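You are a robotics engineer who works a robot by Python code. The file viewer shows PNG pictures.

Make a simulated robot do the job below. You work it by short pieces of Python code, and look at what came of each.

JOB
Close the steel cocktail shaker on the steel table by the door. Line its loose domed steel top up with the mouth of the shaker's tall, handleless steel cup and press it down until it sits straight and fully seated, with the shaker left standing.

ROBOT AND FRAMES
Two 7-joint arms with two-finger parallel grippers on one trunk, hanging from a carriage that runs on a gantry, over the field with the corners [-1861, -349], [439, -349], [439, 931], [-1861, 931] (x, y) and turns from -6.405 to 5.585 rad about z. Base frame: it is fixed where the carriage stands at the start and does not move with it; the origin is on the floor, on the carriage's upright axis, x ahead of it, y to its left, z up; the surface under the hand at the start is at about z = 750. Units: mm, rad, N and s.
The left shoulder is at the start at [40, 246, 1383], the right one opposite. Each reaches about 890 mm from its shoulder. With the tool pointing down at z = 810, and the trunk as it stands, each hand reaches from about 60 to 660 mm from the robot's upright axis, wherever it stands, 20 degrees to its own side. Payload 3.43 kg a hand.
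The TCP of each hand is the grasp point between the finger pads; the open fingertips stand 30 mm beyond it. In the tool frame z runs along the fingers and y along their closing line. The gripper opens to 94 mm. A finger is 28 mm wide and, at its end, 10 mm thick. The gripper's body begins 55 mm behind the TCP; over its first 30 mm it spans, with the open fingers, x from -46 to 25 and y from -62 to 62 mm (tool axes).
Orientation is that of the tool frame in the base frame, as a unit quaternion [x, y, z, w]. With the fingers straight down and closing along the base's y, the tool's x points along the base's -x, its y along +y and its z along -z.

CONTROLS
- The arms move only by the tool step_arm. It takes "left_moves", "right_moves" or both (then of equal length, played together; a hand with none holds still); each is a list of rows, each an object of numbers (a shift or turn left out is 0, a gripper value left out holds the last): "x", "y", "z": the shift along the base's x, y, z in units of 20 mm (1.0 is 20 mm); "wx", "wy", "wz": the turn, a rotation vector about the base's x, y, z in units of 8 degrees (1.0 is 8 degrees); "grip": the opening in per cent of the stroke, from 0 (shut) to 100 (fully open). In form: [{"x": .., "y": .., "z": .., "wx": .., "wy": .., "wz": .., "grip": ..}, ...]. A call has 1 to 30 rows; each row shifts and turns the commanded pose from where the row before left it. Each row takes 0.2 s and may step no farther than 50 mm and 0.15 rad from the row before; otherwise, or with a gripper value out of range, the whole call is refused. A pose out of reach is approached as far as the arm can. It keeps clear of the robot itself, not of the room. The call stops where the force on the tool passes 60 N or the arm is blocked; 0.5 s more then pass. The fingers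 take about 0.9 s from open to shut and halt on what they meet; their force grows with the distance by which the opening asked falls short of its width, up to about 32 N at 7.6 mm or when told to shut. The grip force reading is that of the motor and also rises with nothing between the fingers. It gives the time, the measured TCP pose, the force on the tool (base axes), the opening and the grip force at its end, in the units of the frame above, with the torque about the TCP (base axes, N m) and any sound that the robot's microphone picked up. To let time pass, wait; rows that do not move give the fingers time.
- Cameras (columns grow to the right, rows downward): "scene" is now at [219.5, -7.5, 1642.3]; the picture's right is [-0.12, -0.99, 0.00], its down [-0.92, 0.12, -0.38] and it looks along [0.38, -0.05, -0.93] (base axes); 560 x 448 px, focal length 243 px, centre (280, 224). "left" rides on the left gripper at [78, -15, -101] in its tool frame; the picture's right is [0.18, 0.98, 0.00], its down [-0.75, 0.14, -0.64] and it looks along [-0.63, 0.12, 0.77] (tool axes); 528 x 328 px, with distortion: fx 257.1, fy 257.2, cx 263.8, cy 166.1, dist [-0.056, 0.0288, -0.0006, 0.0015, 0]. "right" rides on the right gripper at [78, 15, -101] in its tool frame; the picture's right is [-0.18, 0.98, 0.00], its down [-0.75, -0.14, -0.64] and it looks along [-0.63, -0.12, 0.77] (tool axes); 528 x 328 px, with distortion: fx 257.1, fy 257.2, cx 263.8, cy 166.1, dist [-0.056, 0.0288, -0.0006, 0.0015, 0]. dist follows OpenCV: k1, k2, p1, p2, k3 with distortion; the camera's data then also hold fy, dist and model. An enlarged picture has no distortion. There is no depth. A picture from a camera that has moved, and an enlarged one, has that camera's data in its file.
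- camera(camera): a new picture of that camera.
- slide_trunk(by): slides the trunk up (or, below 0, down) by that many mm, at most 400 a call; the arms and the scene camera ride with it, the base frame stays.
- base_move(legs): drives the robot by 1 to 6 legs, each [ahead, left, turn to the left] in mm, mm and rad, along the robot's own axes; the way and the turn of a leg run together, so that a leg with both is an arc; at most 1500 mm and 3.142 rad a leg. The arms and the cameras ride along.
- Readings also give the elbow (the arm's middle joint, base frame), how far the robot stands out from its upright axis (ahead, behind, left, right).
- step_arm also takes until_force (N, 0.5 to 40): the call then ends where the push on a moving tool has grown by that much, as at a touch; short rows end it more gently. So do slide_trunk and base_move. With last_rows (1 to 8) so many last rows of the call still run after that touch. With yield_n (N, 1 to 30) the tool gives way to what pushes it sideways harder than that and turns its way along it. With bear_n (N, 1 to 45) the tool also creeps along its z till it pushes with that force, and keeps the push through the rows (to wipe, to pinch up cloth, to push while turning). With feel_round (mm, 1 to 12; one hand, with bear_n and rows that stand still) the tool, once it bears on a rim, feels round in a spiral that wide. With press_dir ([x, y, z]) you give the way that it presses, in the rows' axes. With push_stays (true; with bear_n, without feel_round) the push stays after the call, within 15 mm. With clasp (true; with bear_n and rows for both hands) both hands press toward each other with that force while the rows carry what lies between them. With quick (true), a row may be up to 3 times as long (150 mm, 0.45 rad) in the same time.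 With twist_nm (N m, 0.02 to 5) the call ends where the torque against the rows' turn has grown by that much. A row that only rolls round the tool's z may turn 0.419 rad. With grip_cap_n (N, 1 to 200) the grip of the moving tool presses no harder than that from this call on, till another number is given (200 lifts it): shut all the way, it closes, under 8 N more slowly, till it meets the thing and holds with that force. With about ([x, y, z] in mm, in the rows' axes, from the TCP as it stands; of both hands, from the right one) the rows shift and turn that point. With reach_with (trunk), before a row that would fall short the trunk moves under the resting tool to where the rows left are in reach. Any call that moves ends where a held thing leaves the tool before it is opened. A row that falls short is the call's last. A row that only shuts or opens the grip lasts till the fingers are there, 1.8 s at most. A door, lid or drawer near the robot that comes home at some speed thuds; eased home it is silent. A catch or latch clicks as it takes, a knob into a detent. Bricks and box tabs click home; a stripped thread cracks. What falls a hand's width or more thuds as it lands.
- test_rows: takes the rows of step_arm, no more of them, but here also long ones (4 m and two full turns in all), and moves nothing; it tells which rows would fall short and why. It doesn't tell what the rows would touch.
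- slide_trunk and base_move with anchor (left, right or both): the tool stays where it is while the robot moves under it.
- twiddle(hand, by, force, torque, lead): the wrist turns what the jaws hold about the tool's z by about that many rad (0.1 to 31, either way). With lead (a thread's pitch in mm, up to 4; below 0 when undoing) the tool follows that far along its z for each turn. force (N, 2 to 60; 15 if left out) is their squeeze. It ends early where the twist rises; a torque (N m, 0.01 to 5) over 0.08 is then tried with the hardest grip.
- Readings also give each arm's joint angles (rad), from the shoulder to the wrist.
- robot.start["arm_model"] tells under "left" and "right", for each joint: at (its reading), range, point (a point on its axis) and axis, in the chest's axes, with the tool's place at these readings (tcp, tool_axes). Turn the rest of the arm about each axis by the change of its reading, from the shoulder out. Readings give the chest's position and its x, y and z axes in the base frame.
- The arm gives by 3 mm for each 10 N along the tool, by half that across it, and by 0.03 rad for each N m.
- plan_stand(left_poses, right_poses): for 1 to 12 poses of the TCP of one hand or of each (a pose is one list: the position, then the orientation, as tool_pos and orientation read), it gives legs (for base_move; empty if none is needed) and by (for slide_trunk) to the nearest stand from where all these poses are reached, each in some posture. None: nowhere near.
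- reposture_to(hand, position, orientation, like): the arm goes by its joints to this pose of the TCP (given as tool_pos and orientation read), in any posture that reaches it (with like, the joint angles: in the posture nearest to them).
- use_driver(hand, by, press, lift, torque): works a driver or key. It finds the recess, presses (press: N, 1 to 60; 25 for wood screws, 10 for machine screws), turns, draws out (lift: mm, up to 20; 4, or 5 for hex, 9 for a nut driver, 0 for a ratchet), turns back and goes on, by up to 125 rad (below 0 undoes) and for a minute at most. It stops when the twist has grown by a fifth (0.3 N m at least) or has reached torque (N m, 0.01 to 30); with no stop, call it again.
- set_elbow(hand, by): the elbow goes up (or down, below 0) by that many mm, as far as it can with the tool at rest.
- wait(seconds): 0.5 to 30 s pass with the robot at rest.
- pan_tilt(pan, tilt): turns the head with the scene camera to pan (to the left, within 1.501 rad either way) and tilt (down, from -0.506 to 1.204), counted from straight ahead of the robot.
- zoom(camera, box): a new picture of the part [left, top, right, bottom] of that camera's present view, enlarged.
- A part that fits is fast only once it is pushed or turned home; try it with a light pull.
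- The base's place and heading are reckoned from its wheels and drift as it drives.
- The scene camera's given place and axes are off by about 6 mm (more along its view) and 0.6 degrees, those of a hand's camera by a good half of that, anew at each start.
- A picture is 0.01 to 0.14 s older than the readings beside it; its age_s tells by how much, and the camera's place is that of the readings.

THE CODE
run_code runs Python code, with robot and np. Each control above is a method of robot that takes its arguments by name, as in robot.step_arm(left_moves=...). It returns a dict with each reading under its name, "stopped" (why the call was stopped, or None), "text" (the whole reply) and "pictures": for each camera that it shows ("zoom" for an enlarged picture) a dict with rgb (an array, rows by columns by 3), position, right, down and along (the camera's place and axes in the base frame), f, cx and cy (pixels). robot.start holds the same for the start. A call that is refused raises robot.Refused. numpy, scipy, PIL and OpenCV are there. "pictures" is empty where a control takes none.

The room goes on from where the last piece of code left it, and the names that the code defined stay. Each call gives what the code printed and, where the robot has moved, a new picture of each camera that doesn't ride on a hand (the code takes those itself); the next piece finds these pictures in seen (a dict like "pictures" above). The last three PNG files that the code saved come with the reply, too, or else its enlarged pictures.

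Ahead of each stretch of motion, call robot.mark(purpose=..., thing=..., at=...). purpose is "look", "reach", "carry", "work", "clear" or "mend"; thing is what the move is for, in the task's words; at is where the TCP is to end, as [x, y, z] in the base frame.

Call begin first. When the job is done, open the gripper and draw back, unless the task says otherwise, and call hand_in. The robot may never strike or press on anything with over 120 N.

Request:
begin()

```text
The code runs in /workdir/runs/start0.
time: 0.0
left_tool_pos: [530.1, 22.8, 1030.3]
left_orientation: [0.0, 1.0, -0.001, -0.001]
left_force: [0.1, 0.3, -0.2]
left_wrist_torque: [0.01, 0.0, 0.02]
left_gripper_width: 93.8
left_gripper_force: 0.1
left_joint angles: [0.487, -0.195, -0.4, 1.463, 0.059, -1.984, 0.389]
left_elbow: [219.4, 168.1, 1105.8]
right_tool_pos: [443.6, -420.2, 1082.4]
right_orientation: [0.0, 1.0, 0.0, 0.0]
right_force: [-0.8, -0.6, 0.3]
right_wrist_torque: [0.01, 0.02, -0.01]
right_gripper_width: 94.3
right_gripper_force: 0.0
right_joint angles: [1.6, 1.197, -1.709, 1.784, -1.459, -0.012, 2.155]
right_elbow: [193.1, -550.3, 1382.5]
trunk travel left (down, up): [-536.0, 245.0]
robot x, y, heading: [0.3, 0.1, 0.002]
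stands out: [581.0, 94.0, 314.0, 622.0]
chest position: [-0.4, -0.6, 1383.0]
chest axes: [[1.0, 0.0, 0.0], [0.0, 1.0, 0.0], [0.0, 0.0, 1.0]]
head pan, tilt: [-0.126, 1.183]
at 0 s; pictures: scene
```

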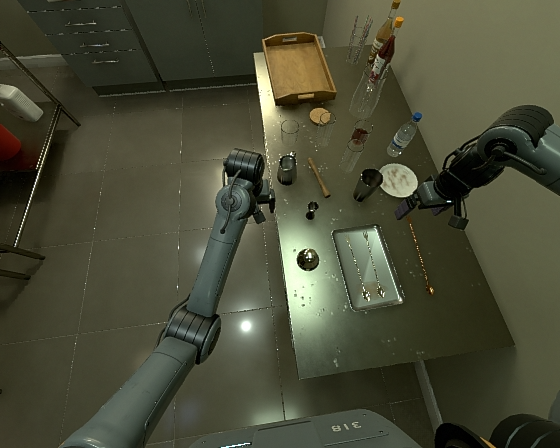

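```python
print({k:(v if k not in('pictures','text') else None) for k,v in robot.start.items()})
p=robot.start['pictures']['scene']
print({k:v for k,v in p.items() if k!='rgb'})
z1=robot.zoom(camera='scene',box=[260,130,420,290])
z2=robot.zoom(camera='scene',box=[280,230,340,290])
z3=robot.zoom(camera='scene',box=[335,155,400,220])
for z in (z1,z2,z3):
    print({k:(v if k!='rgb' else v.shape) for k,v in z['pictures']['zoom'].items()})
```

```text
{'stopped': None, 'text': None, 'time': 0.0, 'left_tool_pos': [530.1, 22.8, 1030.3], 'left_orientation': [0.0, 1.0, -0.001, -0.001], 'left_force': [0.1, 0.3, -0.2], 'left_wrist_torque': [0.01, 0.0, 0.02], 'left_gripper_width': 93.8, 'left_gripper_force': 0.1, 'left_joint angles': [0.487, -0.195, -0.4, 1.463, 0.059, -1.984, 0.389], 'left_elbow': [219.4, 168.1, 1105.8], 'right_tool_pos': [443.6, -420.2, 1082.4], 'right_orientation': [0.0, 1.0, 0.0, 0.0], 'right_force': [-0.8, -0.6, 0.3], 'right_wrist_torque': [0.01, 0.02, -0.01], 'right_gripper_width': 94.3, 'right_gripper_force': 0.0, 'right_joint angles': [1.6, 1.197, -1.709, 1.784, -1.459, -0.012, 2.155], 'right_elbow': [193.1, -550.3, 1382.5], 'trunk travel left (down, up)': [-536.0, 245.0], 'robot x, y, heading': [0.3, 0.1, 0.002], 'stands out': [581.0, 94.0, 314.0, 622.0], 'chest position': [-0.4, -0.6, 1383.0], 'chest axes': [[1.0, 0.0, 0.0], [0.0, 1.0, 0.0], [0.0, 0.0, 1.0]], 'head pan, tilt': [-0.126, 1.183], 'pictures': None, 'arm_model': {'left': {'at': [0.48677, -0.196, -0.40038, 1.46224, 0.05899, -1.98409, 0.38886], 'range': [[-1.15192, 2.96706], [-0.40143, 2.56563], [-2.56563, 2.56563], [0.03491, 2.51327], [-1.46608, 1.46608], [-2.00713, 2.00713], [-3.00197, 3.00197]], 'point': [[40.0, 173.2, 0.0], [40.0, 246.2, 0.0], [86.6, 226.4, -88.1], [219.8, 168.2, -278.1], [464.5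, 49.9, -193.3], [530.7, 22.8, -161.9], [530.7, 22.8, -216.9]], 'axis': [[0.0, -1.0, 0.0], [0.8839, 0.0, 0.4677], [-0.4587, 0.1948, 0.8669], [-0.4284, -0.9033, -0.0237], [-0.3716, 0.1522, 0.9158], [-0.3791, -0.9254, 0.0], [0.0, 0.0, 1.0]], 'slides': [False, False, False, False, False, False, False], 'tcp': [530.7, 22.8, -351.9], 'tool_axes': [[-1.0, 0.0, 0.0], [0.0, 1.0, 0.0], [0.0, 0.0, -1.0]]}, 'right': {'at': [1.59994, 1.19747, -1.7092, 1.78303, -1.45997, -0.01274, 2.15566], 'range': [[-1.15192, 2.96706], [-0.40143, 2.56563], [-2.56563, 2.56563], [0.03491, 2.51327], [-1.46608, 1.46608], [-2.00713, 2.00713], [-3.00197, 3.00197]], 'point': [[40.0, -173.2, 0.0], [40.0, -246.2, 0.0], [77.1, -340.8, 1.1], [192.5, -550.3, 0.1], [444.2, -421.0, -31.6], [443.6, -420.1, -109.8], [443.6, -420.1, -164.8]], 'axis': [[0.0, -1.0, 0.0], [0.0291, 0.0, -0.9996], [0.3646, -0.9311, 0.0106], [0.0996, 0.0503, 0.9938], [0.5514, -0.8341, -0.013], [0.8342, 0.5514, -0.0002], [-0.0003, 0.0, -1.0]], 'slides': [False, False, False, False, False, False, False], 'tcp': [443.5, -420.1, -299.8], 'tool_axes': [[-1.0, 0.0008, 0.0003], [0.0008, 1.0, 0.0], [-0.0003, 0.0, -1.0]]}}}
{'position': array([ 219.5,   -7.5, 1642.3]), 'right': array([-0.125 , -0.9922,  0.    ]), 'down': array([-0.9184,  0.1157, -0.3783]), 'along': array([ 0.3754, -0.0473, -0.9257]), 'f': 242.7, 'cx': 280.0, 'cy': 224.0, 'age_s': 0.033}
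{'position': array([ 219.5,   -7.5, 1642.3]), 'right': array([-0.125 , -0.9922,  0.    ]), 'down': array([-0.9184,  0.1157, -0.3783]), 'along': array([ 0.3754, -0.0473, -0.9257]), 'f': 679.5, 'cx': 112.0, 'cy': 263.2, 'age_s': 0.033, 'rgb': (448, 560, 3)}
{'position': array([ 219.5,   -7.5, 1642.3]), 'right': array([-0.125 , -0.9922,  0.    ]), 'down': array([-0.9184,  0.1157, -0.3783]), 'along': array([ 0.3754, -0.0473, -0.9257]), 'f': 1812.1, 'cx': 56.0, 'cy': -44.8, 'age_s': 0.033, 'rgb': (448, 560, 3)}
{'position': array([ 219.5,   -7.5, 1642.3]), 'right': array([-0.125 , -0.9922,  0.    ]), 'down': array([-0.9184,  0.1157, -0.3783]), 'along': array([ 0.3754, -0.0473, -0.9257]), 'f': 1672.7, 'cx': -323.1, 'cy': 475.6, 'age_s': 0.033, 'rgb': (448, 560, 3)}
at 0 s; pictures: 002_zoom.png, 003_zoom.png, 004_zoom.png
```

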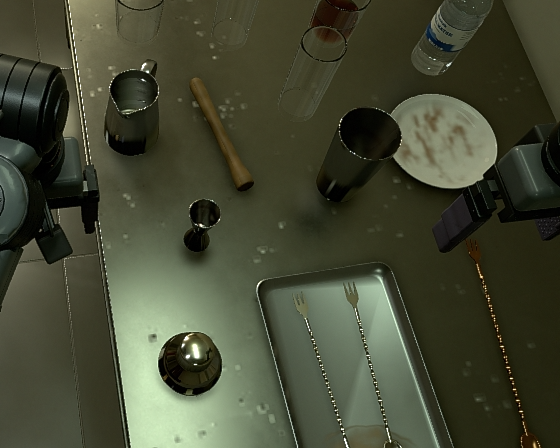

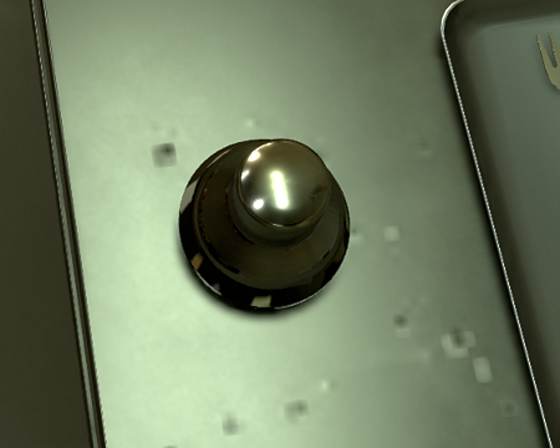

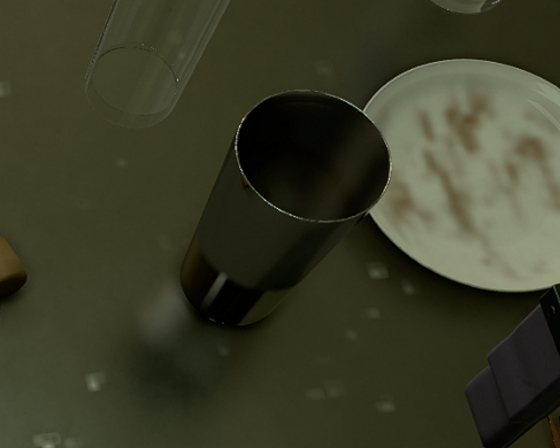

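```python
import cv2
from PIL import Image
S0=robot.start['pictures']['scene']
Z1,Z2,Z3=[z['pictures']['zoom'] for z in (z1,z2,z3)]
def ray(p,u,v):
    if 'dist' in p and p['dist'] is not None:
        K=np.array([[p['f'],0,p['cx']],[0,p.get('fy',p['f']),p['cy']],[0,0,1]])
        x,y=cv2.undistortPoints(np.array([[[u,v]]],float),K,np.array(p['dist'],float))[0,0]
    else:
        x=(u-p['cx'])/p['f'];y=(v-p['cy'])/p['f']
    d=np.array(p['along'])+x*np.array(p['right'])+y*np.array(p['down'])
    return np.array(p['position'],float),d/np.linalg.norm(d)
def onz(p,u,v,z):
    o,d=ray(p,u,v);return o+d*(z-o[2])/d[2]
def proj(p,P):
    P=np.atleast_2d(P)-np.array(p['position'])
    c=np.stack([P@p['right'],P@p['down'],P@p['along']],1)
    if 'dist' in p and p['dist'] is not None:
        K=np.array([[p['f'],0,p['cx']],[0,p.get('fy',p['f']),p['cy']],[0,0,1]])
        return cv2.projectPoints(c,np.zeros(3),np.zeros(3),K,np.array(p['dist'],float))[0][:,0]
    return np.stack([p['cx']+p['f']*c[:,0]/c[:,2],p['cy']+p['f']*c[:,1]/c[:,2]],1)
print('top base',onz(Z2,264,228,750),onz(Z2,179,228,750),onz(Z2,350,228,750))
print('cup base',onz(Z3,233,275,750))
for z in (860,880,900,920): print(z,onz(Z3,313,156,z),onz(Z3,235,150,z),onz(Z3,391,162,z))
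for z in (790,800,810,820): print(z,onz(Z2,285,182,z))
L=robot.camera(camera='left')['pictures']['left'];R=robot.camera(camera='right')['pictures']['right']
for p in (L,R):print({k:(v if k!='rgb' else v.shape) for k,v in p.items()})
Image.fromarray(L['rgb']).resize((1056,656),Image.LANCZOS).save('L.png');Image.fromarray(R['rgb']).resize((1056,656),Image.LANCZOS).save('R.png')
```

```text
top base [ 421.80792374 -138.05162544  750.        ] [427.1321749  -95.78984949 750.        ] [ 416.42103434 -180.81059876  750.        ]
cup base [ 669.51872121 -403.85487148  750.        ]
860 [ 680.89622922 -416.99646862  860.        ] [ 690.00729294 -375.55029894  860.        ] [ 671.81409337 -458.31104564  860.        ]
880 [ 669.10033943 -406.52742941  880.        ] [ 677.97847298 -366.14085757  880.        ] [ 660.25039419 -446.78577283  880.        ]
900 [ 657.30444964 -396.05839021  900.        ] [ 665.94965301 -356.73141621  900.        ] [ 648.68669501 -435.26050003  900.        ]
920 [ 645.50855984 -385.589351    920.        ] [ 653.92083305 -347.32197485  920.        ] [ 637.12299583 -423.73522723  920.        ]
790 [ 433.79761076 -146.07401779  790.        ]
800 [ 431.28326592 -144.44813468  800.        ]
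810 [ 428.76892107 -142.82225156  810.        ]
820 [ 426.25457623 -141.19636845  820.        ]
{'position': array([ 454.6,    8.2, 1129.1]), 'right': array([-1.837e-01,  9.830e-01, -7.000e-04]), 'down': array([0.7535, 0.1413, 0.6421]), 'along': array([ 0.6312,  0.1174, -0.7666]), 'f': 257.1, 'cx': 263.8, 'cy': 166.1, 'fy': 257.2, 'dist': array([-0.056 ,  0.0288, -0.0006,  0.0015,  0.    ]), 'model': 'radial', 'age_s': 0.045, 'rgb': (328, 528, 3)}
{'position': array([ 366.3, -403.6, 1182.1]), 'right': array([ 0.1844,  0.9829, -0.0018]), 'down': array([ 0.7549, -0.1404,  0.6407]), 'along': array([ 0.6294, -0.1194, -0.7679]), 'f': 257.1, 'cx': 263.8, 'cy': 166.1, 'fy': 257.2, 'dist': array([-0.056 ,  0.0288, -0.0006,  0.0015,  0.    ]), 'model': 'radial', 'age_s': 0.048, 'rgb': (328, 528, 3)}
at 0 s; pictures: L.png, R.png
```

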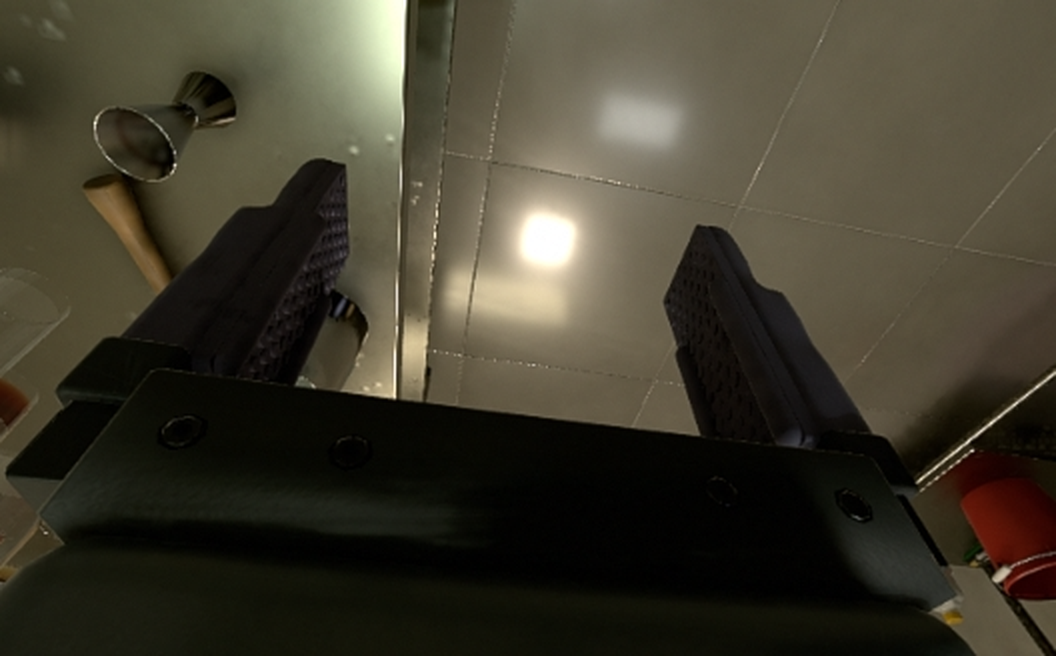

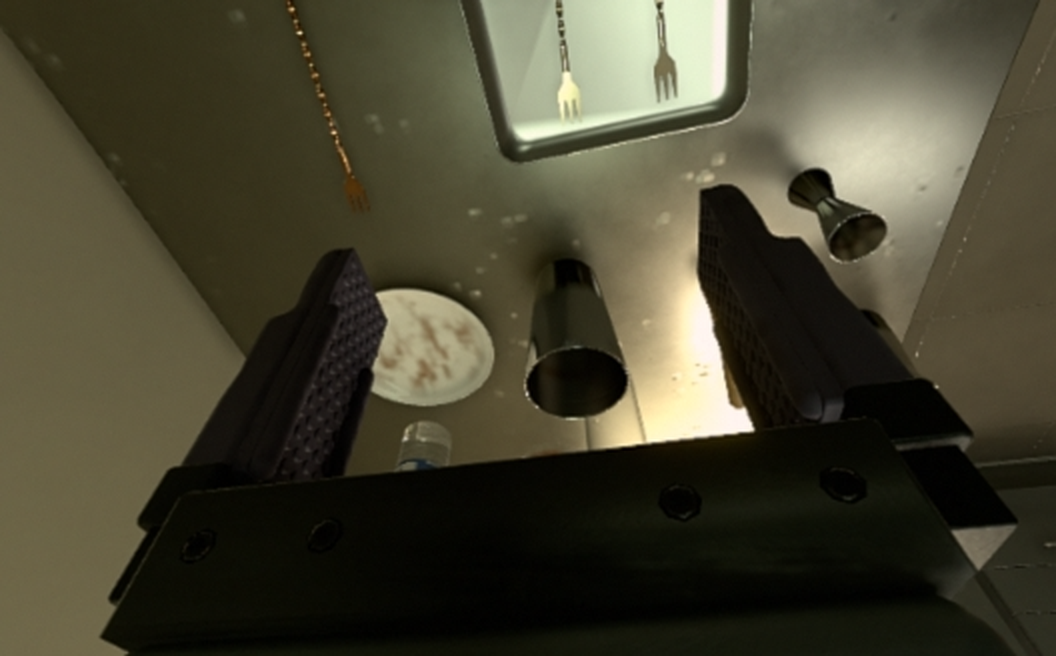

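```python
ZR=robot.zoom(camera='right',box=[230,120,350,220])['pictures']['zoom']
print({k:(v if k!='rgb' else v.shape) for k,v in ZR.items()})
def show(p,name,s=2,g=0.6,pts=None,crop=None):
    im=(255*(p['rgb']/255.)**g).astype(np.uint8)
    im=cv2.resize(im,None,fx=s,fy=s,interpolation=cv2.INTER_CUBIC)
    if pts is not None:
        for i,P in enumerate(pts):
            for u,v in P: cv2.circle(im,(int(round((u+.5)*s-.5)),int(round((v+.5)*s-.5))),1,[(255,0,0),(0,255,255),(255,255,0),(0,255,0),(255,0,255)][i%5],-1)
    if crop: im=im[crop[1]*s:crop[3]*s,crop[0]*s:crop[2]*s]
    Image.fromarray(im).save(name)
show(ZR,'a.png');show(Z3,'b.png');show(Z2,'c.png')
```

```text
{'position': array([ 366.3, -403.6, 1182.1]), 'right': array([ 0.1844,  0.9829, -0.0018]), 'down': array([ 0.7549, -0.1404,  0.6407]), 'along': array([ 0.6294, -0.1194, -0.7679]), 'f': 838.8, 'cx': 177.7, 'cy': 151.2, 'age_s': 0.048, 'rgb': (328, 528, 3)}
at 0 s; pictures: a.png, b.png, c.png
```

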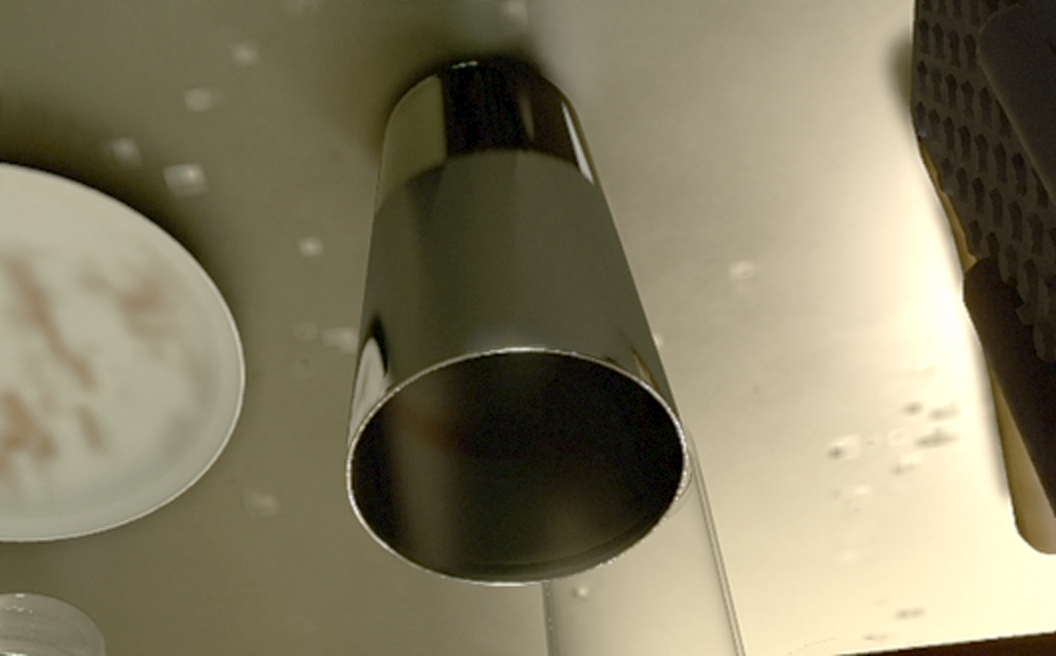

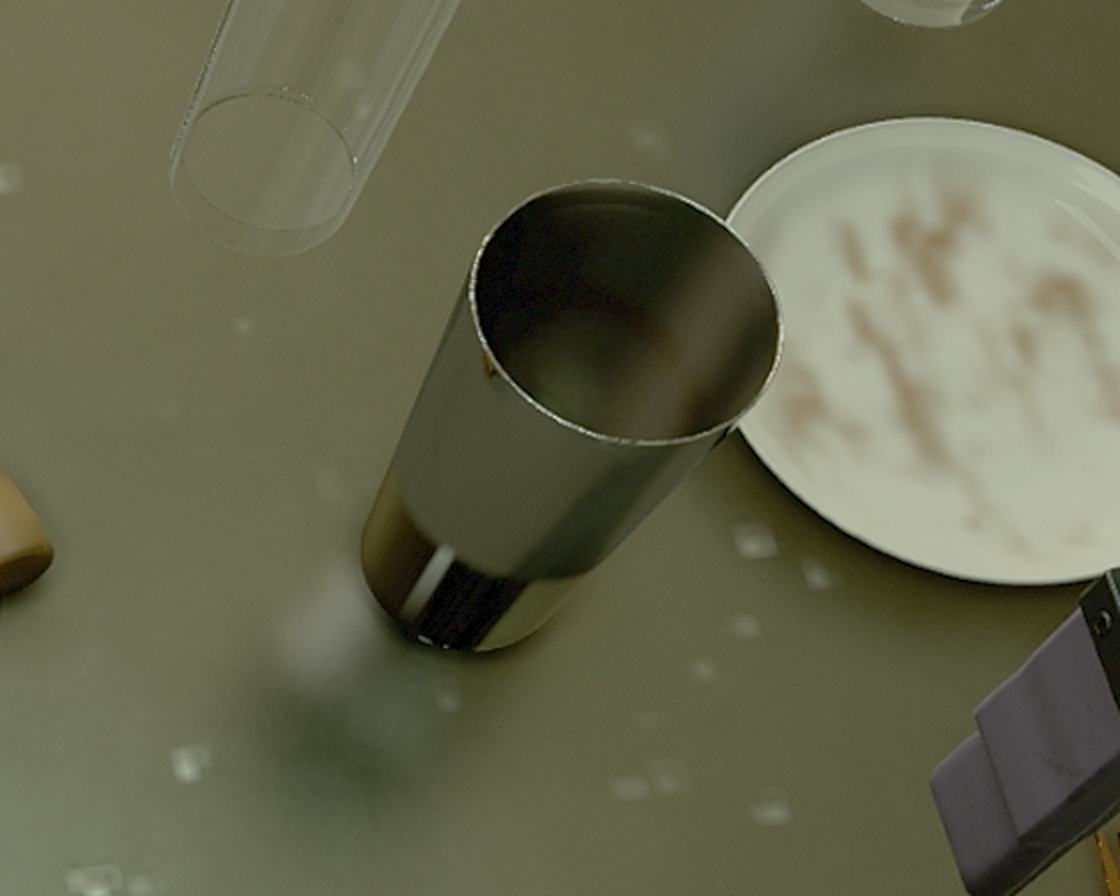

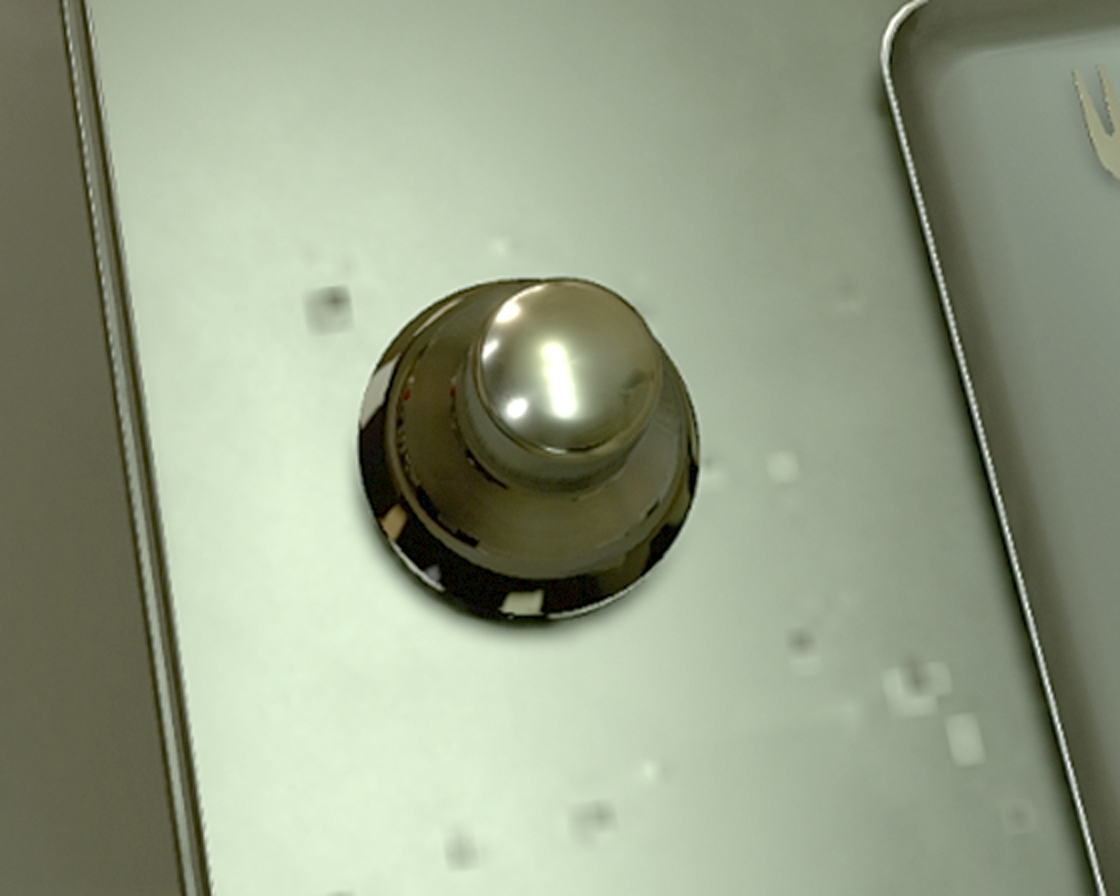

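```python
from scipy.optimize import least_squares
from scipy.spatial.transform import Rotation as Rot
def px(P,s=2): return (np.array(P,float)+.5)/s-.5
rimR=px([(349,480),(357,437),(385,398),(430,369),(480,353),(530,349),(580,356),(630,376),(670,412),(687,455),(679,497),(650,534),(607,563),(555,579),(500,584),(440,575),(390,550),(360,517)])
rimS=px([(471,296),(483,245),(515,209),(560,186),(605,180),(660,190),(715,216),(760,265),(781,325),(773,375),(740,419),(700,437),(650,443),(600,437),(550,415),(505,376),(480,335)])
def fitc(p,pts,z):
    Q=np.array([onz(p,u,v,z) for u,v in pts])[:,:2]
    r=least_squares(lambda a:np.linalg.norm(Q-a[:2],axis=1)-a[2],[*Q.mean(0),30])
    return np.round(r.x,1),round(float(np.std(r.fun)),2)
for z in (870,880,885,890,895,900,910):print(z,fitc(ZR,rimR,z),fitc(Z3,rimS,z))
baseR=px([(388,122),(405,93),(440,69),(480,60),(520,64),(555,88)])
baseS=px([(362,555),(371,590),(395,622),(430,644),(470,651),(510,645),(540,626)])
for z in (740,750,760):print(z,fitc(ZR,baseR,z),fitc(Z3,baseS,z))
topS=px([(359,440),(372,375),(410,322),(460,290),(510,279),(680,375),(699,440),(690,510),(655,570),(600,609),(540,624),(470,612),(410,570),(372,510)])
for z in (750,760,770):print(z,fitc(Z2,topS,z))
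capS=px([(476,360),(490,318),(525,287),(570,278),(615,292),(650,328),(662,375),(645,420),(605,447),(560,453),(515,438),(485,402)])
for z in (800,810,820,830):print(z,fitc(Z2,capS,z))
```

```text
870 (array([ 688. , -421.2,   44.4]), 0.28) (array([ 675.7, -412. ,   41.6]), 0.34)
880 (array([ 677.7, -420.7,   43. ]), 0.27) (array([ 669.8, -406.8,   41.1]), 0.33)
885 (array([ 672.5, -420.4,   42.3]), 0.26) (array([ 666.9, -404.1,   40.8]), 0.33)
890 (array([ 667.4, -420.1,   41.5]), 0.26) (array([ 663.9, -401.5,   40.5]), 0.33)
895 (array([ 662.2, -419.8,   40.8]), 0.25) (array([ 661. , -398.9,   40.3]), 0.33)
900 (array([ 657.1, -419.6,   40.1]), 0.25) (array([ 658. , -396.3,   40. ]), 0.33)
910 (array([ 646.8, -419. ,   38.7]), 0.24) (array([ 652.1, -391. ,   39.5]), 0.32)
740 (array([ 670.1, -421.3,   30.1]), 0.22) (array([ 670.2, -405.5,   30.1]), 0.14)
750 (array([ 663.2, -420.9,   29.4]), 0.21) (array([ 665.2, -401. ,   29.7]), 0.13)
760 (array([ 656.3, -420.5,   28.7]), 0.21) (array([ 660.2, -396.6,   29.4]), 0.13)
750 (array([ 424. , -138.4,   43.3]), 0.57)
760 (array([ 421.7, -136.9,   42.9]), 0.56)
770 (array([ 419.4, -135.4,   42.4]), 0.55)
800 (array([ 431.1, -143.9,   21.9]), 0.3)
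810 (array([ 428.6, -142.3,   21.6]), 0.3)
820 (array([ 426.1, -140.7,   21.4]), 0.3)
830 (array([ 423.6, -139.1,   21.1]), 0.29)
at 0 s; pictures: none, as the robot has not moved
```

```python
q=[0,1,0,0]
print(robot.plan_stand(right_poses=[[422,-148,815]+q,[422,-148,980]+q,[663,-418,1000]+q,[663,-418,930]+q])['text'])
def row(d,w=(0,0,0),grip=None):
    r={'x':d[0]/20,'y':d[1]/20,'z':d[2]/20,'wx':np.degrees(w[0])/8,'wy':np.degrees(w[1])/8,'wz':np.degrees(w[2])/8}
    r={k:float(v) for k,v in r.items()}
    if grip is not None:r['grip']=float(grip)
    return r
W=np.array([[443.6,-420.2,1082.4],[422,-148,920],[422,-148,815],[422,-148,980],[663,-418,1000],[663,-418,930]])
print(robot.test_rows(right_moves=[row(d) for d in np.diff(W,axis=0)])['text'])
ZF=robot.zoom(camera='scene',box=[385,160,485,240])['pictures']['zoom']
show(ZF,'a.png',pts=[proj(ZF,[[443.6+a,-420.2+b,1052.4] for a in(-14,14) for b in (47,57,-47,-57)])])
show(R,'b.png',pts=[proj(R,[[443.6+a,-420.2+b,1052.4] for a in(-14,14) for b in (47,57,-47,-57)])])
ZG=robot.zoom(camera='scene',box=[200,140,300,230])['pictures']['zoom']
show(ZG,'c.png',pts=[proj(ZG,[[530.1+a,22.8+b,1000.3] for a in(-14,14) for b in (47,57,-47,-57)])])
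```

```text
legs: [[150.0, -75.0, 0.0]]
by: 0.0
right hand would fall short: row 5 (row 5: joint 3 at its end (1 is at the shoulder); short by 70.0 mm and 0.0 rad; another posture of the arm reaches the last pose; with reach_with the robot looks for a place from which the rows are in reach)
at 0 s; pictures: scene, a.png, b.png, c.png
```

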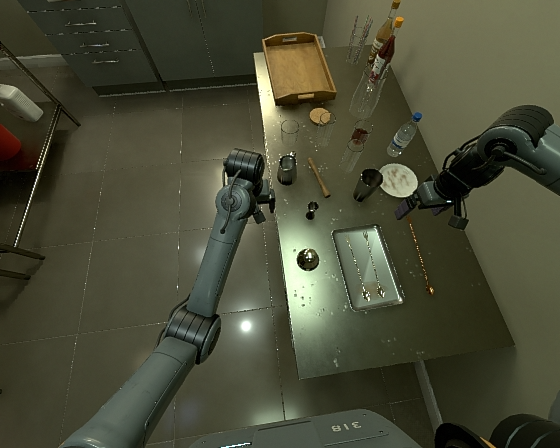

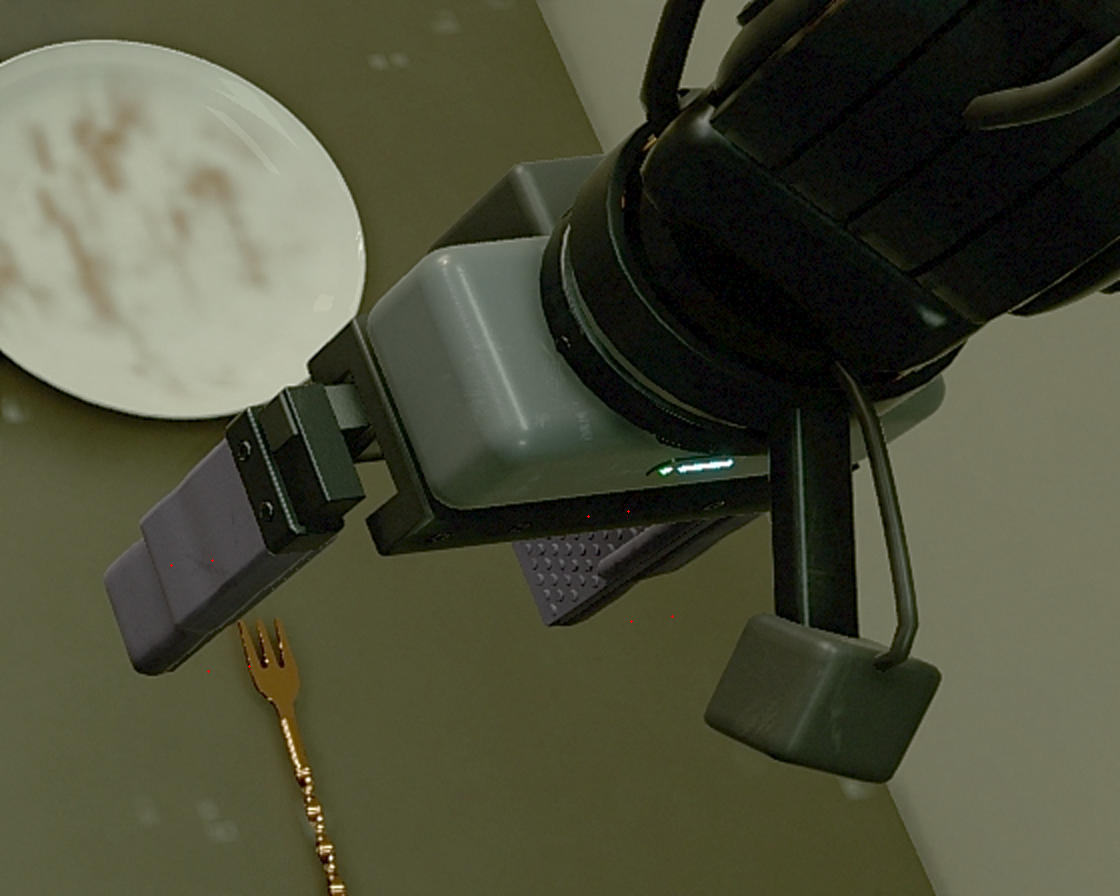

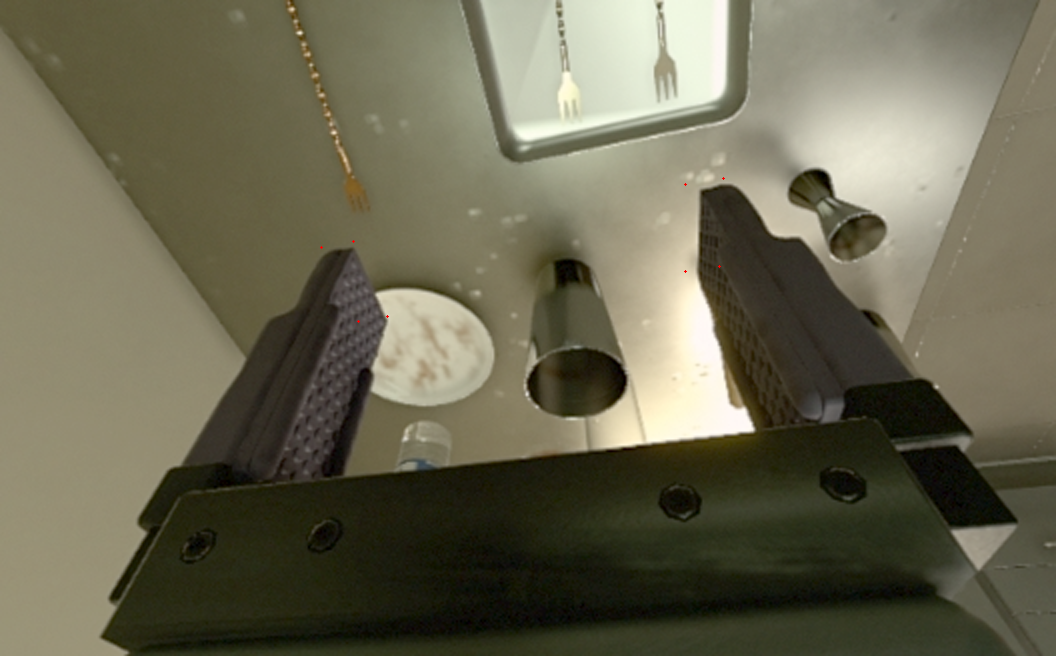

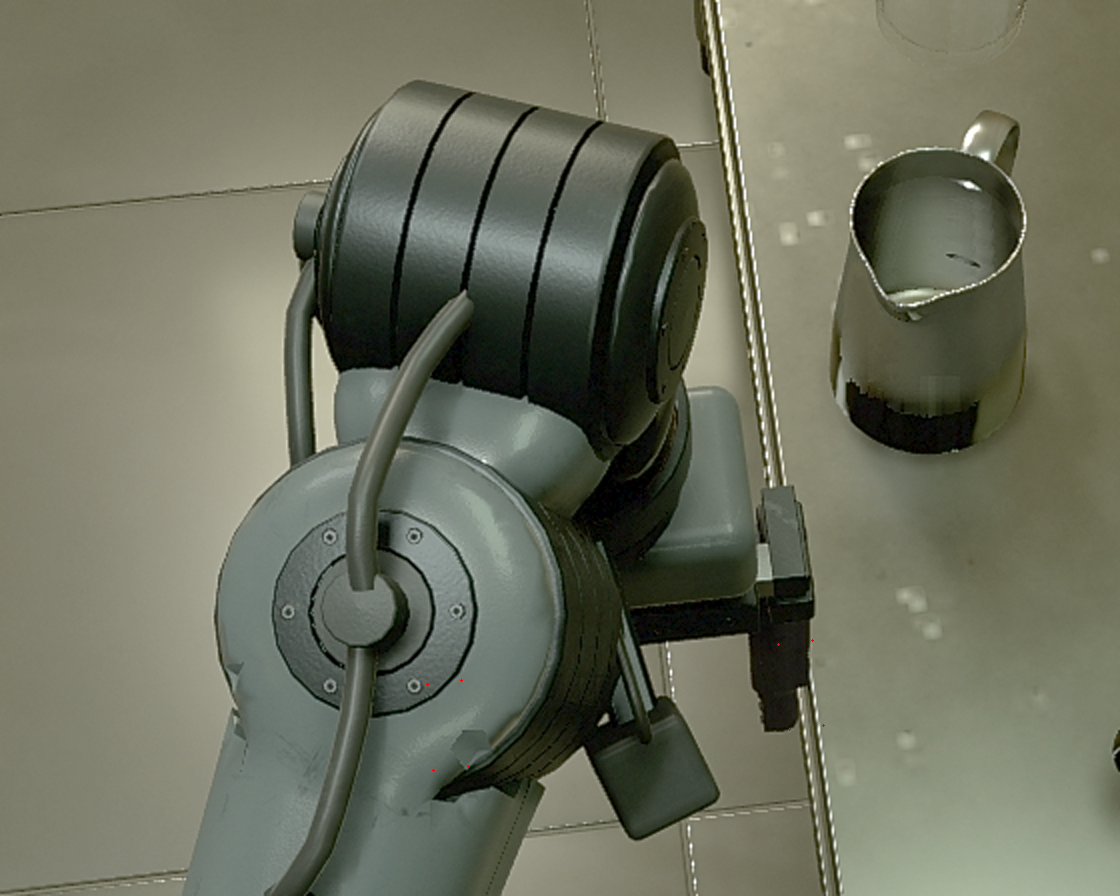

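```python
def corr(p,a):
    # a: rotvec (cam axes), shift (cam axes)
    M=np.stack([p['right'],p['down'],p['along']],1); M2=M@Rot.from_rotvec(a[:3]).as_matrix()
    q=dict(p);q['right'],q['down'],q['along']=M2.T;q['position']=np.array(p['position'])+M@a[3:];return q
def circres(p,pts,c,r):
    Q=np.array([onz(p,u,v,c[2]) for u,v in pts])[:,:2];return np.linalg.norm(Q-np.array(c[:2]),axis=1)-r
def res(x):
    a,b=x[:6],x[6:12];cx,cy,zr,rr,zt,rb=x[12:]
    o=[a[:3]/.007,a[3:]/5,b[:3]/.004,b[3:]/2.5,[(zt-750)/4]]
    o.append((proj(corr(ZF,a),[[457.6,-363.2,1052.4],[429.6,-363.2,1052.4],[429.6,-468.2,1052.4]])-px([(103,572),(138,678),(551,627)])).ravel()/3)
    o.append((proj(corr(ZG,a),[[516.1,-25.2,1000.3],[516.1,-34.2,1000.3]])-px([(763,731),(797,729)])).ravel()/3)
    o.append((proj(corr(R,b),[[429.6,-468.7,1052.4],[457.6,-468.7,1052.4],[429.6,-371.7,1052.4],[457.6,-371.7,1052.4]])-px([(353,248),(387,321),(700,189),(698,272)])).ravel()/1.5)
    o+= [circres(corr(ZR,b),rimR,(cx,cy,zr),rr)/.4,circres(corr(Z3,a),rimS,(cx,cy,zr),rr)/.4,circres(corr(ZR,b),baseR,(cx,cy,zt+2),rb)/.8,circres(corr(Z3,a),baseS,(cx,cy,zt+2),rb)/.8]
    return np.concatenate(o)
s=least_squares(res,[0]*12+[663,-418,893,40.6,750,29.5],x_scale=[.01]*3+[5]*3+[.01]*3+[5]*9)
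print(np.round(s.x,4),np.std(s.fun));aS,aR=s.x[:6],s.x[6:12]
for z in (750,760,770):print(z,fitc(corr(Z2,aS),topS,z))
for z in (810,820,830):print(z,fitc(corr(Z2,aS),capS,z))
for uv in [(514,346),(375,48),(298,379),(254,54)]:print(onz(corr(S0,aS),*uv,750))
print('wall foot',onz(corr(S0,aS),425,400,0))
for sh in [(100,0),(150,0),(150,-40),(150,-75),(180,0)]:
    W2=W.copy();W2[1:4,1]=-152;W2[1:,:2]-=sh
    print(sh,robot.test_rows(right_moves=[row(d) for d in np.diff(W2,axis=0)])['text'])
```

```text
[-1.000000e-03  1.330000e-02  7.000000e-04  6.940000e-02 -1.895800e+00
 -1.235240e+01 -5.200000e-03  4.500000e-03 -0.000000e+00 -2.347900e+00
 -2.370100e+00  1.536100e+00  6.654194e+02 -4.205659e+02  8.913059e+02
  4.137560e+01  7.479253e+02  3.028660e+01] 0.6940242543591322
750 (array([ 421.1, -151.9,   44. ]), 0.56)
760 (array([ 418.8, -150.3,   43.5]), 0.55)
770 (array([ 416.5, -148.7,   43. ]), 0.55)
810 (array([ 426.1, -155.4,   22. ]), 0.33)
820 (array([ 423.6, -153.6,   21.7]), 0.32)
830 (array([ 421.2, -151.9,   21.5]), 0.32)
[  40.49496112 -791.77837119  750.        ]
[1596.29435567 -751.52670618  750.        ]
[ 43.16795355 -53.39711286 750.        ]
[1622.23042522  -56.02273017  750.        ]
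wall foot [-298.77587012 -795.62400168    0.        ]
(100, 0) right hand would fall short: row 3 (row 3: joint 5, 7 at its end (1 is at the shoulder); short by 6.0 mm and 0.0 rad; another posture of the arm reaches the last pose; with reach_with the robot looks for a place from which the rows are in reach)
(150, 0) right hand would fall short: row 3 (row 3: joint 5, 7 at its end (1 is at the shoulder); short by 53.0 mm and 0.0 rad; another posture of the arm reaches the last pose; with reach_with the robot looks for a place from which the rows are in reach)
(150, -40) right hand would fall short: row 1, 3, 4 (row 1: joint 5, 7 at its end (1 is at the shoulder); short by 36.0 mm and 0.0 rad; another posture of the arm reaches the last pose; with reach_with the robot looks for a place from which the rows are in reach)
(150, -75) right hand would fall short: row 1, 3, 4 (row 1: joint 5, 7 at its end (1 is at the shoulder); short by 81.0 mm and 0.0 rad; another posture of the arm reaches the last pose; with reach_with the robot looks for a place from which the rows are in reach)
(180, 0) right hand would fall short: row 1, 3, 4 (row 1: joint 5, 7 at its end (1 is at the shoulder); short by 20.0 mm and 0.0 rad; another posture of the arm reaches the last pose; with reach_with the robot looks for a place from which the rows are in reach)
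at 0 s; pictures: scene
```

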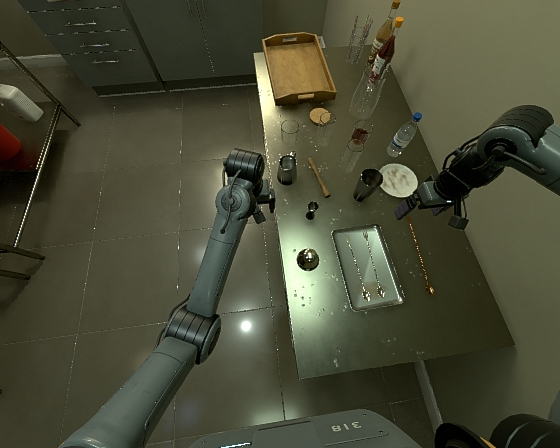

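```python
for sh in [(100,0),(130,0),(130,-40)]:
  for y1,y2 in [(45,45),(45,10),(30,0),(60,30)]:
    W2=np.array([[443.6,-420.2,1082.4],[420,-152,890],[420,-152,815],[430,-165,960],[665,-420,1000],[665,-420,925]]);W2[1:,:2]-=sh
    D=np.diff(W2,axis=0);Y=np.radians([y1,0,0,y2-y1,0])
    print(sh,y1,y2,robot.test_rows(right_moves=[row(d,(0,0,y)) for d,y in zip(D,Y)])['text'])
```

```text
(100, 0) 45 45 every row is in reach
(100, 0) 45 10 every row is in reach
(100, 0) 30 0 every row is in reach
(100, 0) 60 30 every row is in reach
(130, 0) 45 45 every row is in reach
(130, 0) 45 10 every row is in reach
(130, 0) 30 0 every row is in reach
(130, 0) 60 30 every row is in reach
(130, -40) 45 45 every row is in reach
(130, -40) 45 10 every row is in reach
(130, -40) 30 0 every row is in reach
(130, -40) 60 30 every row is in reach
at 0 s; pictures: scene
```

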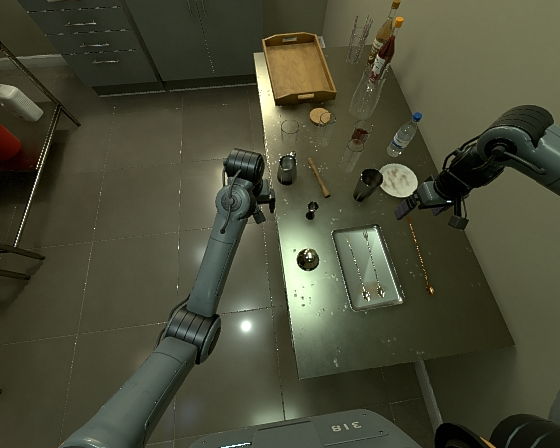

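```python
robot.mark(purpose='reach',thing='domed steel top of the shaker',at=[420,-152,820])
r=robot.base_move(legs=[[130,0,0]]);print(r['text'])
R2=robot.camera(camera='right')['pictures']['right']
uv=proj(R2,[[665,-420,891],[665,-420,750]]);print(uv)
c=uv.mean(0)
ZR2=robot.zoom(camera='right',box=[int(c[0]-90),int(c[1]-55),int(c[0]+90),int(c[1]+70)])['pictures']['zoom']
show(R2,'a.png');show(ZR2,'b.png')
```

```text
time: 1.7
left_tool_pos: [661.7, 22.6, 1031.0]
left_orientation: [0.0, 1.0, -0.001, -0.001]
left_force: [-0.2, -0.8, -0.1]
left_wrist_torque: [0.01, -0.02, -0.02]
left_gripper_width: 93.8
left_gripper_force: 0.1
left_joint angles: [0.487, -0.195, -0.4, 1.463, 0.059, -1.984, 0.389]
left_elbow: [353.3, 168.7, 1103.7]
right_tool_pos: [574.1, -419.8, 1083.2]
right_orientation: [0.0, 1.0, 0.0, 0.0]
right_force: [-0.4, 0.5, 0.1]
right_wrist_torque: [0.01, -0.01, -0.03]
right_gripper_width: 94.3
right_gripper_force: 0.0
right_joint angles: [1.6, 1.197, -1.709, 1.784, -1.459, -0.012, 2.155]
right_elbow: [325.6, -548.4, 1381.2]
trunk travel left (down, up): [-536.0, 245.0]
robot x, y, heading: [131.9, -3.9, 0.002]
stands out: [581.0, 94.0, 314.0, 622.0]
chest position: [131.5, 0.0, 1383.2]
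chest axes: [[1.0, 0.0001, -0.0002], [-0.0001, 1.0, 0.0], [0.0002, 0.0, 1.0]]
head pan, tilt: [-0.126, 1.183]
[[275.75140536 122.07609928]
 [272.87306028  80.65728044]]
at 2 s; pictures: scene, a.png, b.png
```

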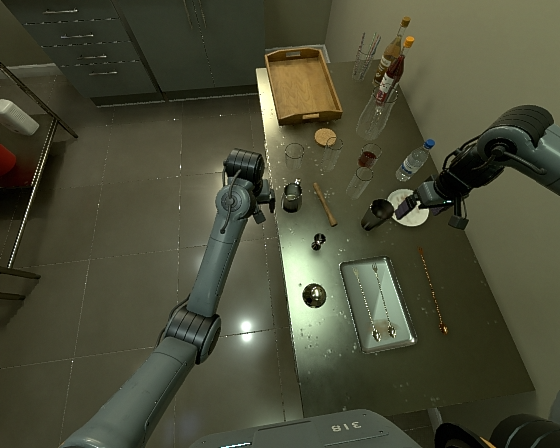

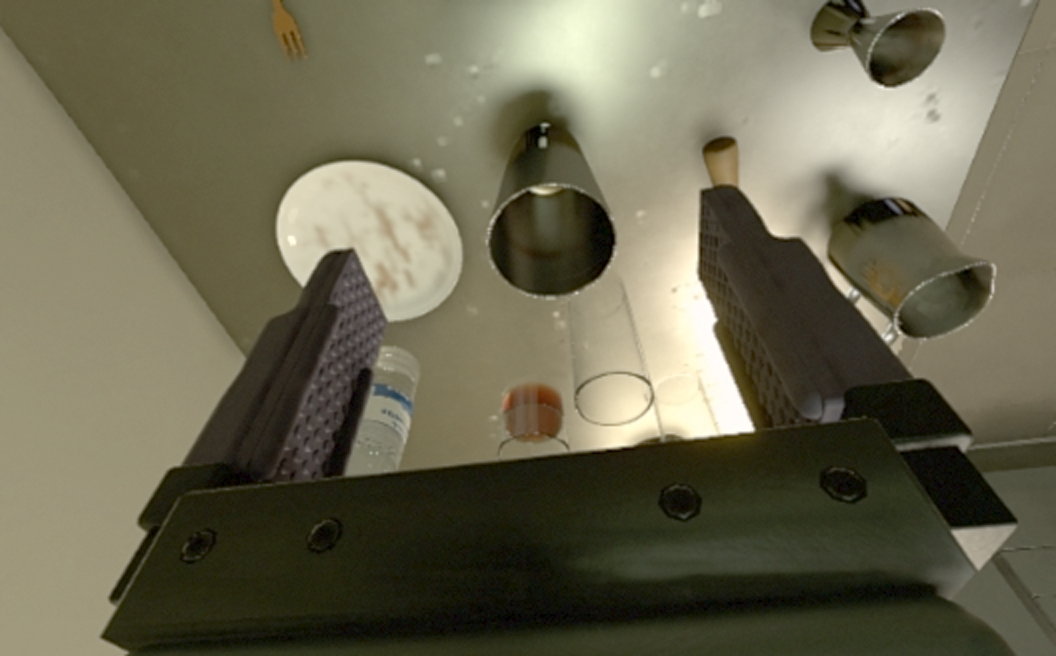

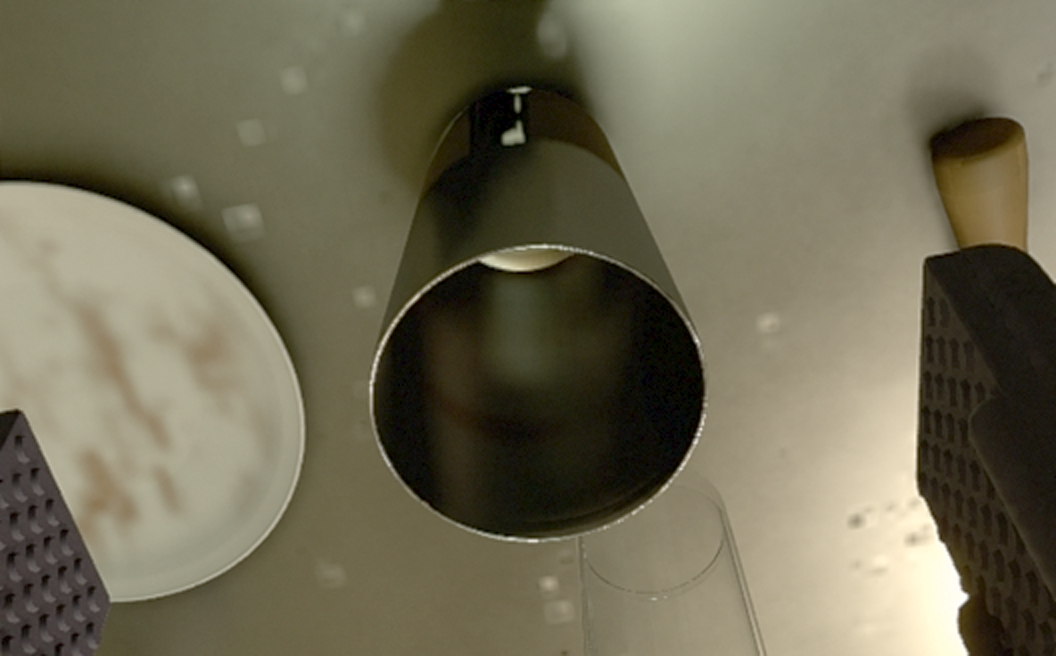

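```python
rimR2=px([(372,395),(382,342),(415,298),(470,262),(540,246),(600,257),(655,287),(692,335),(705,390),(693,445),(655,495),(600,528),(535,541),(470,530),(415,497),(382,448)])
for z in (885,888,891,894):print(z,fitc(corr(ZR,aR),rimR,z),fitc(corr(ZR2,aR),rimR2,z))
ZT=robot.zoom(camera='scene',box=[285,270,345,320])['pictures']['zoom']
ZC=robot.zoom(camera='scene',box=[345,188,410,240])['pictures']['zoom']
def circ(c,r,n=60):
    t=np.linspace(0,2*np.pi,n,endpoint=False);return np.stack([c[0]+r*np.cos(t),c[1]+r*np.sin(t),c[2]+0*t],1)
p=corr(ZT,aS);show(ZT,'a.png',pts=[proj(p,circ((420,-151,755),43.7)),proj(p,circ((421,-152,830),21.5))])
p=corr(ZC,aS);show(ZC,'b.png',pts=[proj(p,circ((665.4,-420.5,891.3),41.4))])
```

```text
885 (array([ 672. , -420.9,   42.2]), 0.25) (array([ 668.6, -421.3,   42.3]), 0.2)
888 (array([ 668.9, -420.7,   41.8]), 0.24) (array([ 666.9, -421.1,   41.9]), 0.19)
891 (array([ 665.8, -420.6,   41.4]), 0.24) (array([ 665.1, -421. ,   41.5]), 0.19)
894 (array([ 662.7, -420.4,   41. ]), 0.24) (array([ 663.3, -420.8,   41. ]), 0.19)
at 2 s; pictures: a.png, b.png
```

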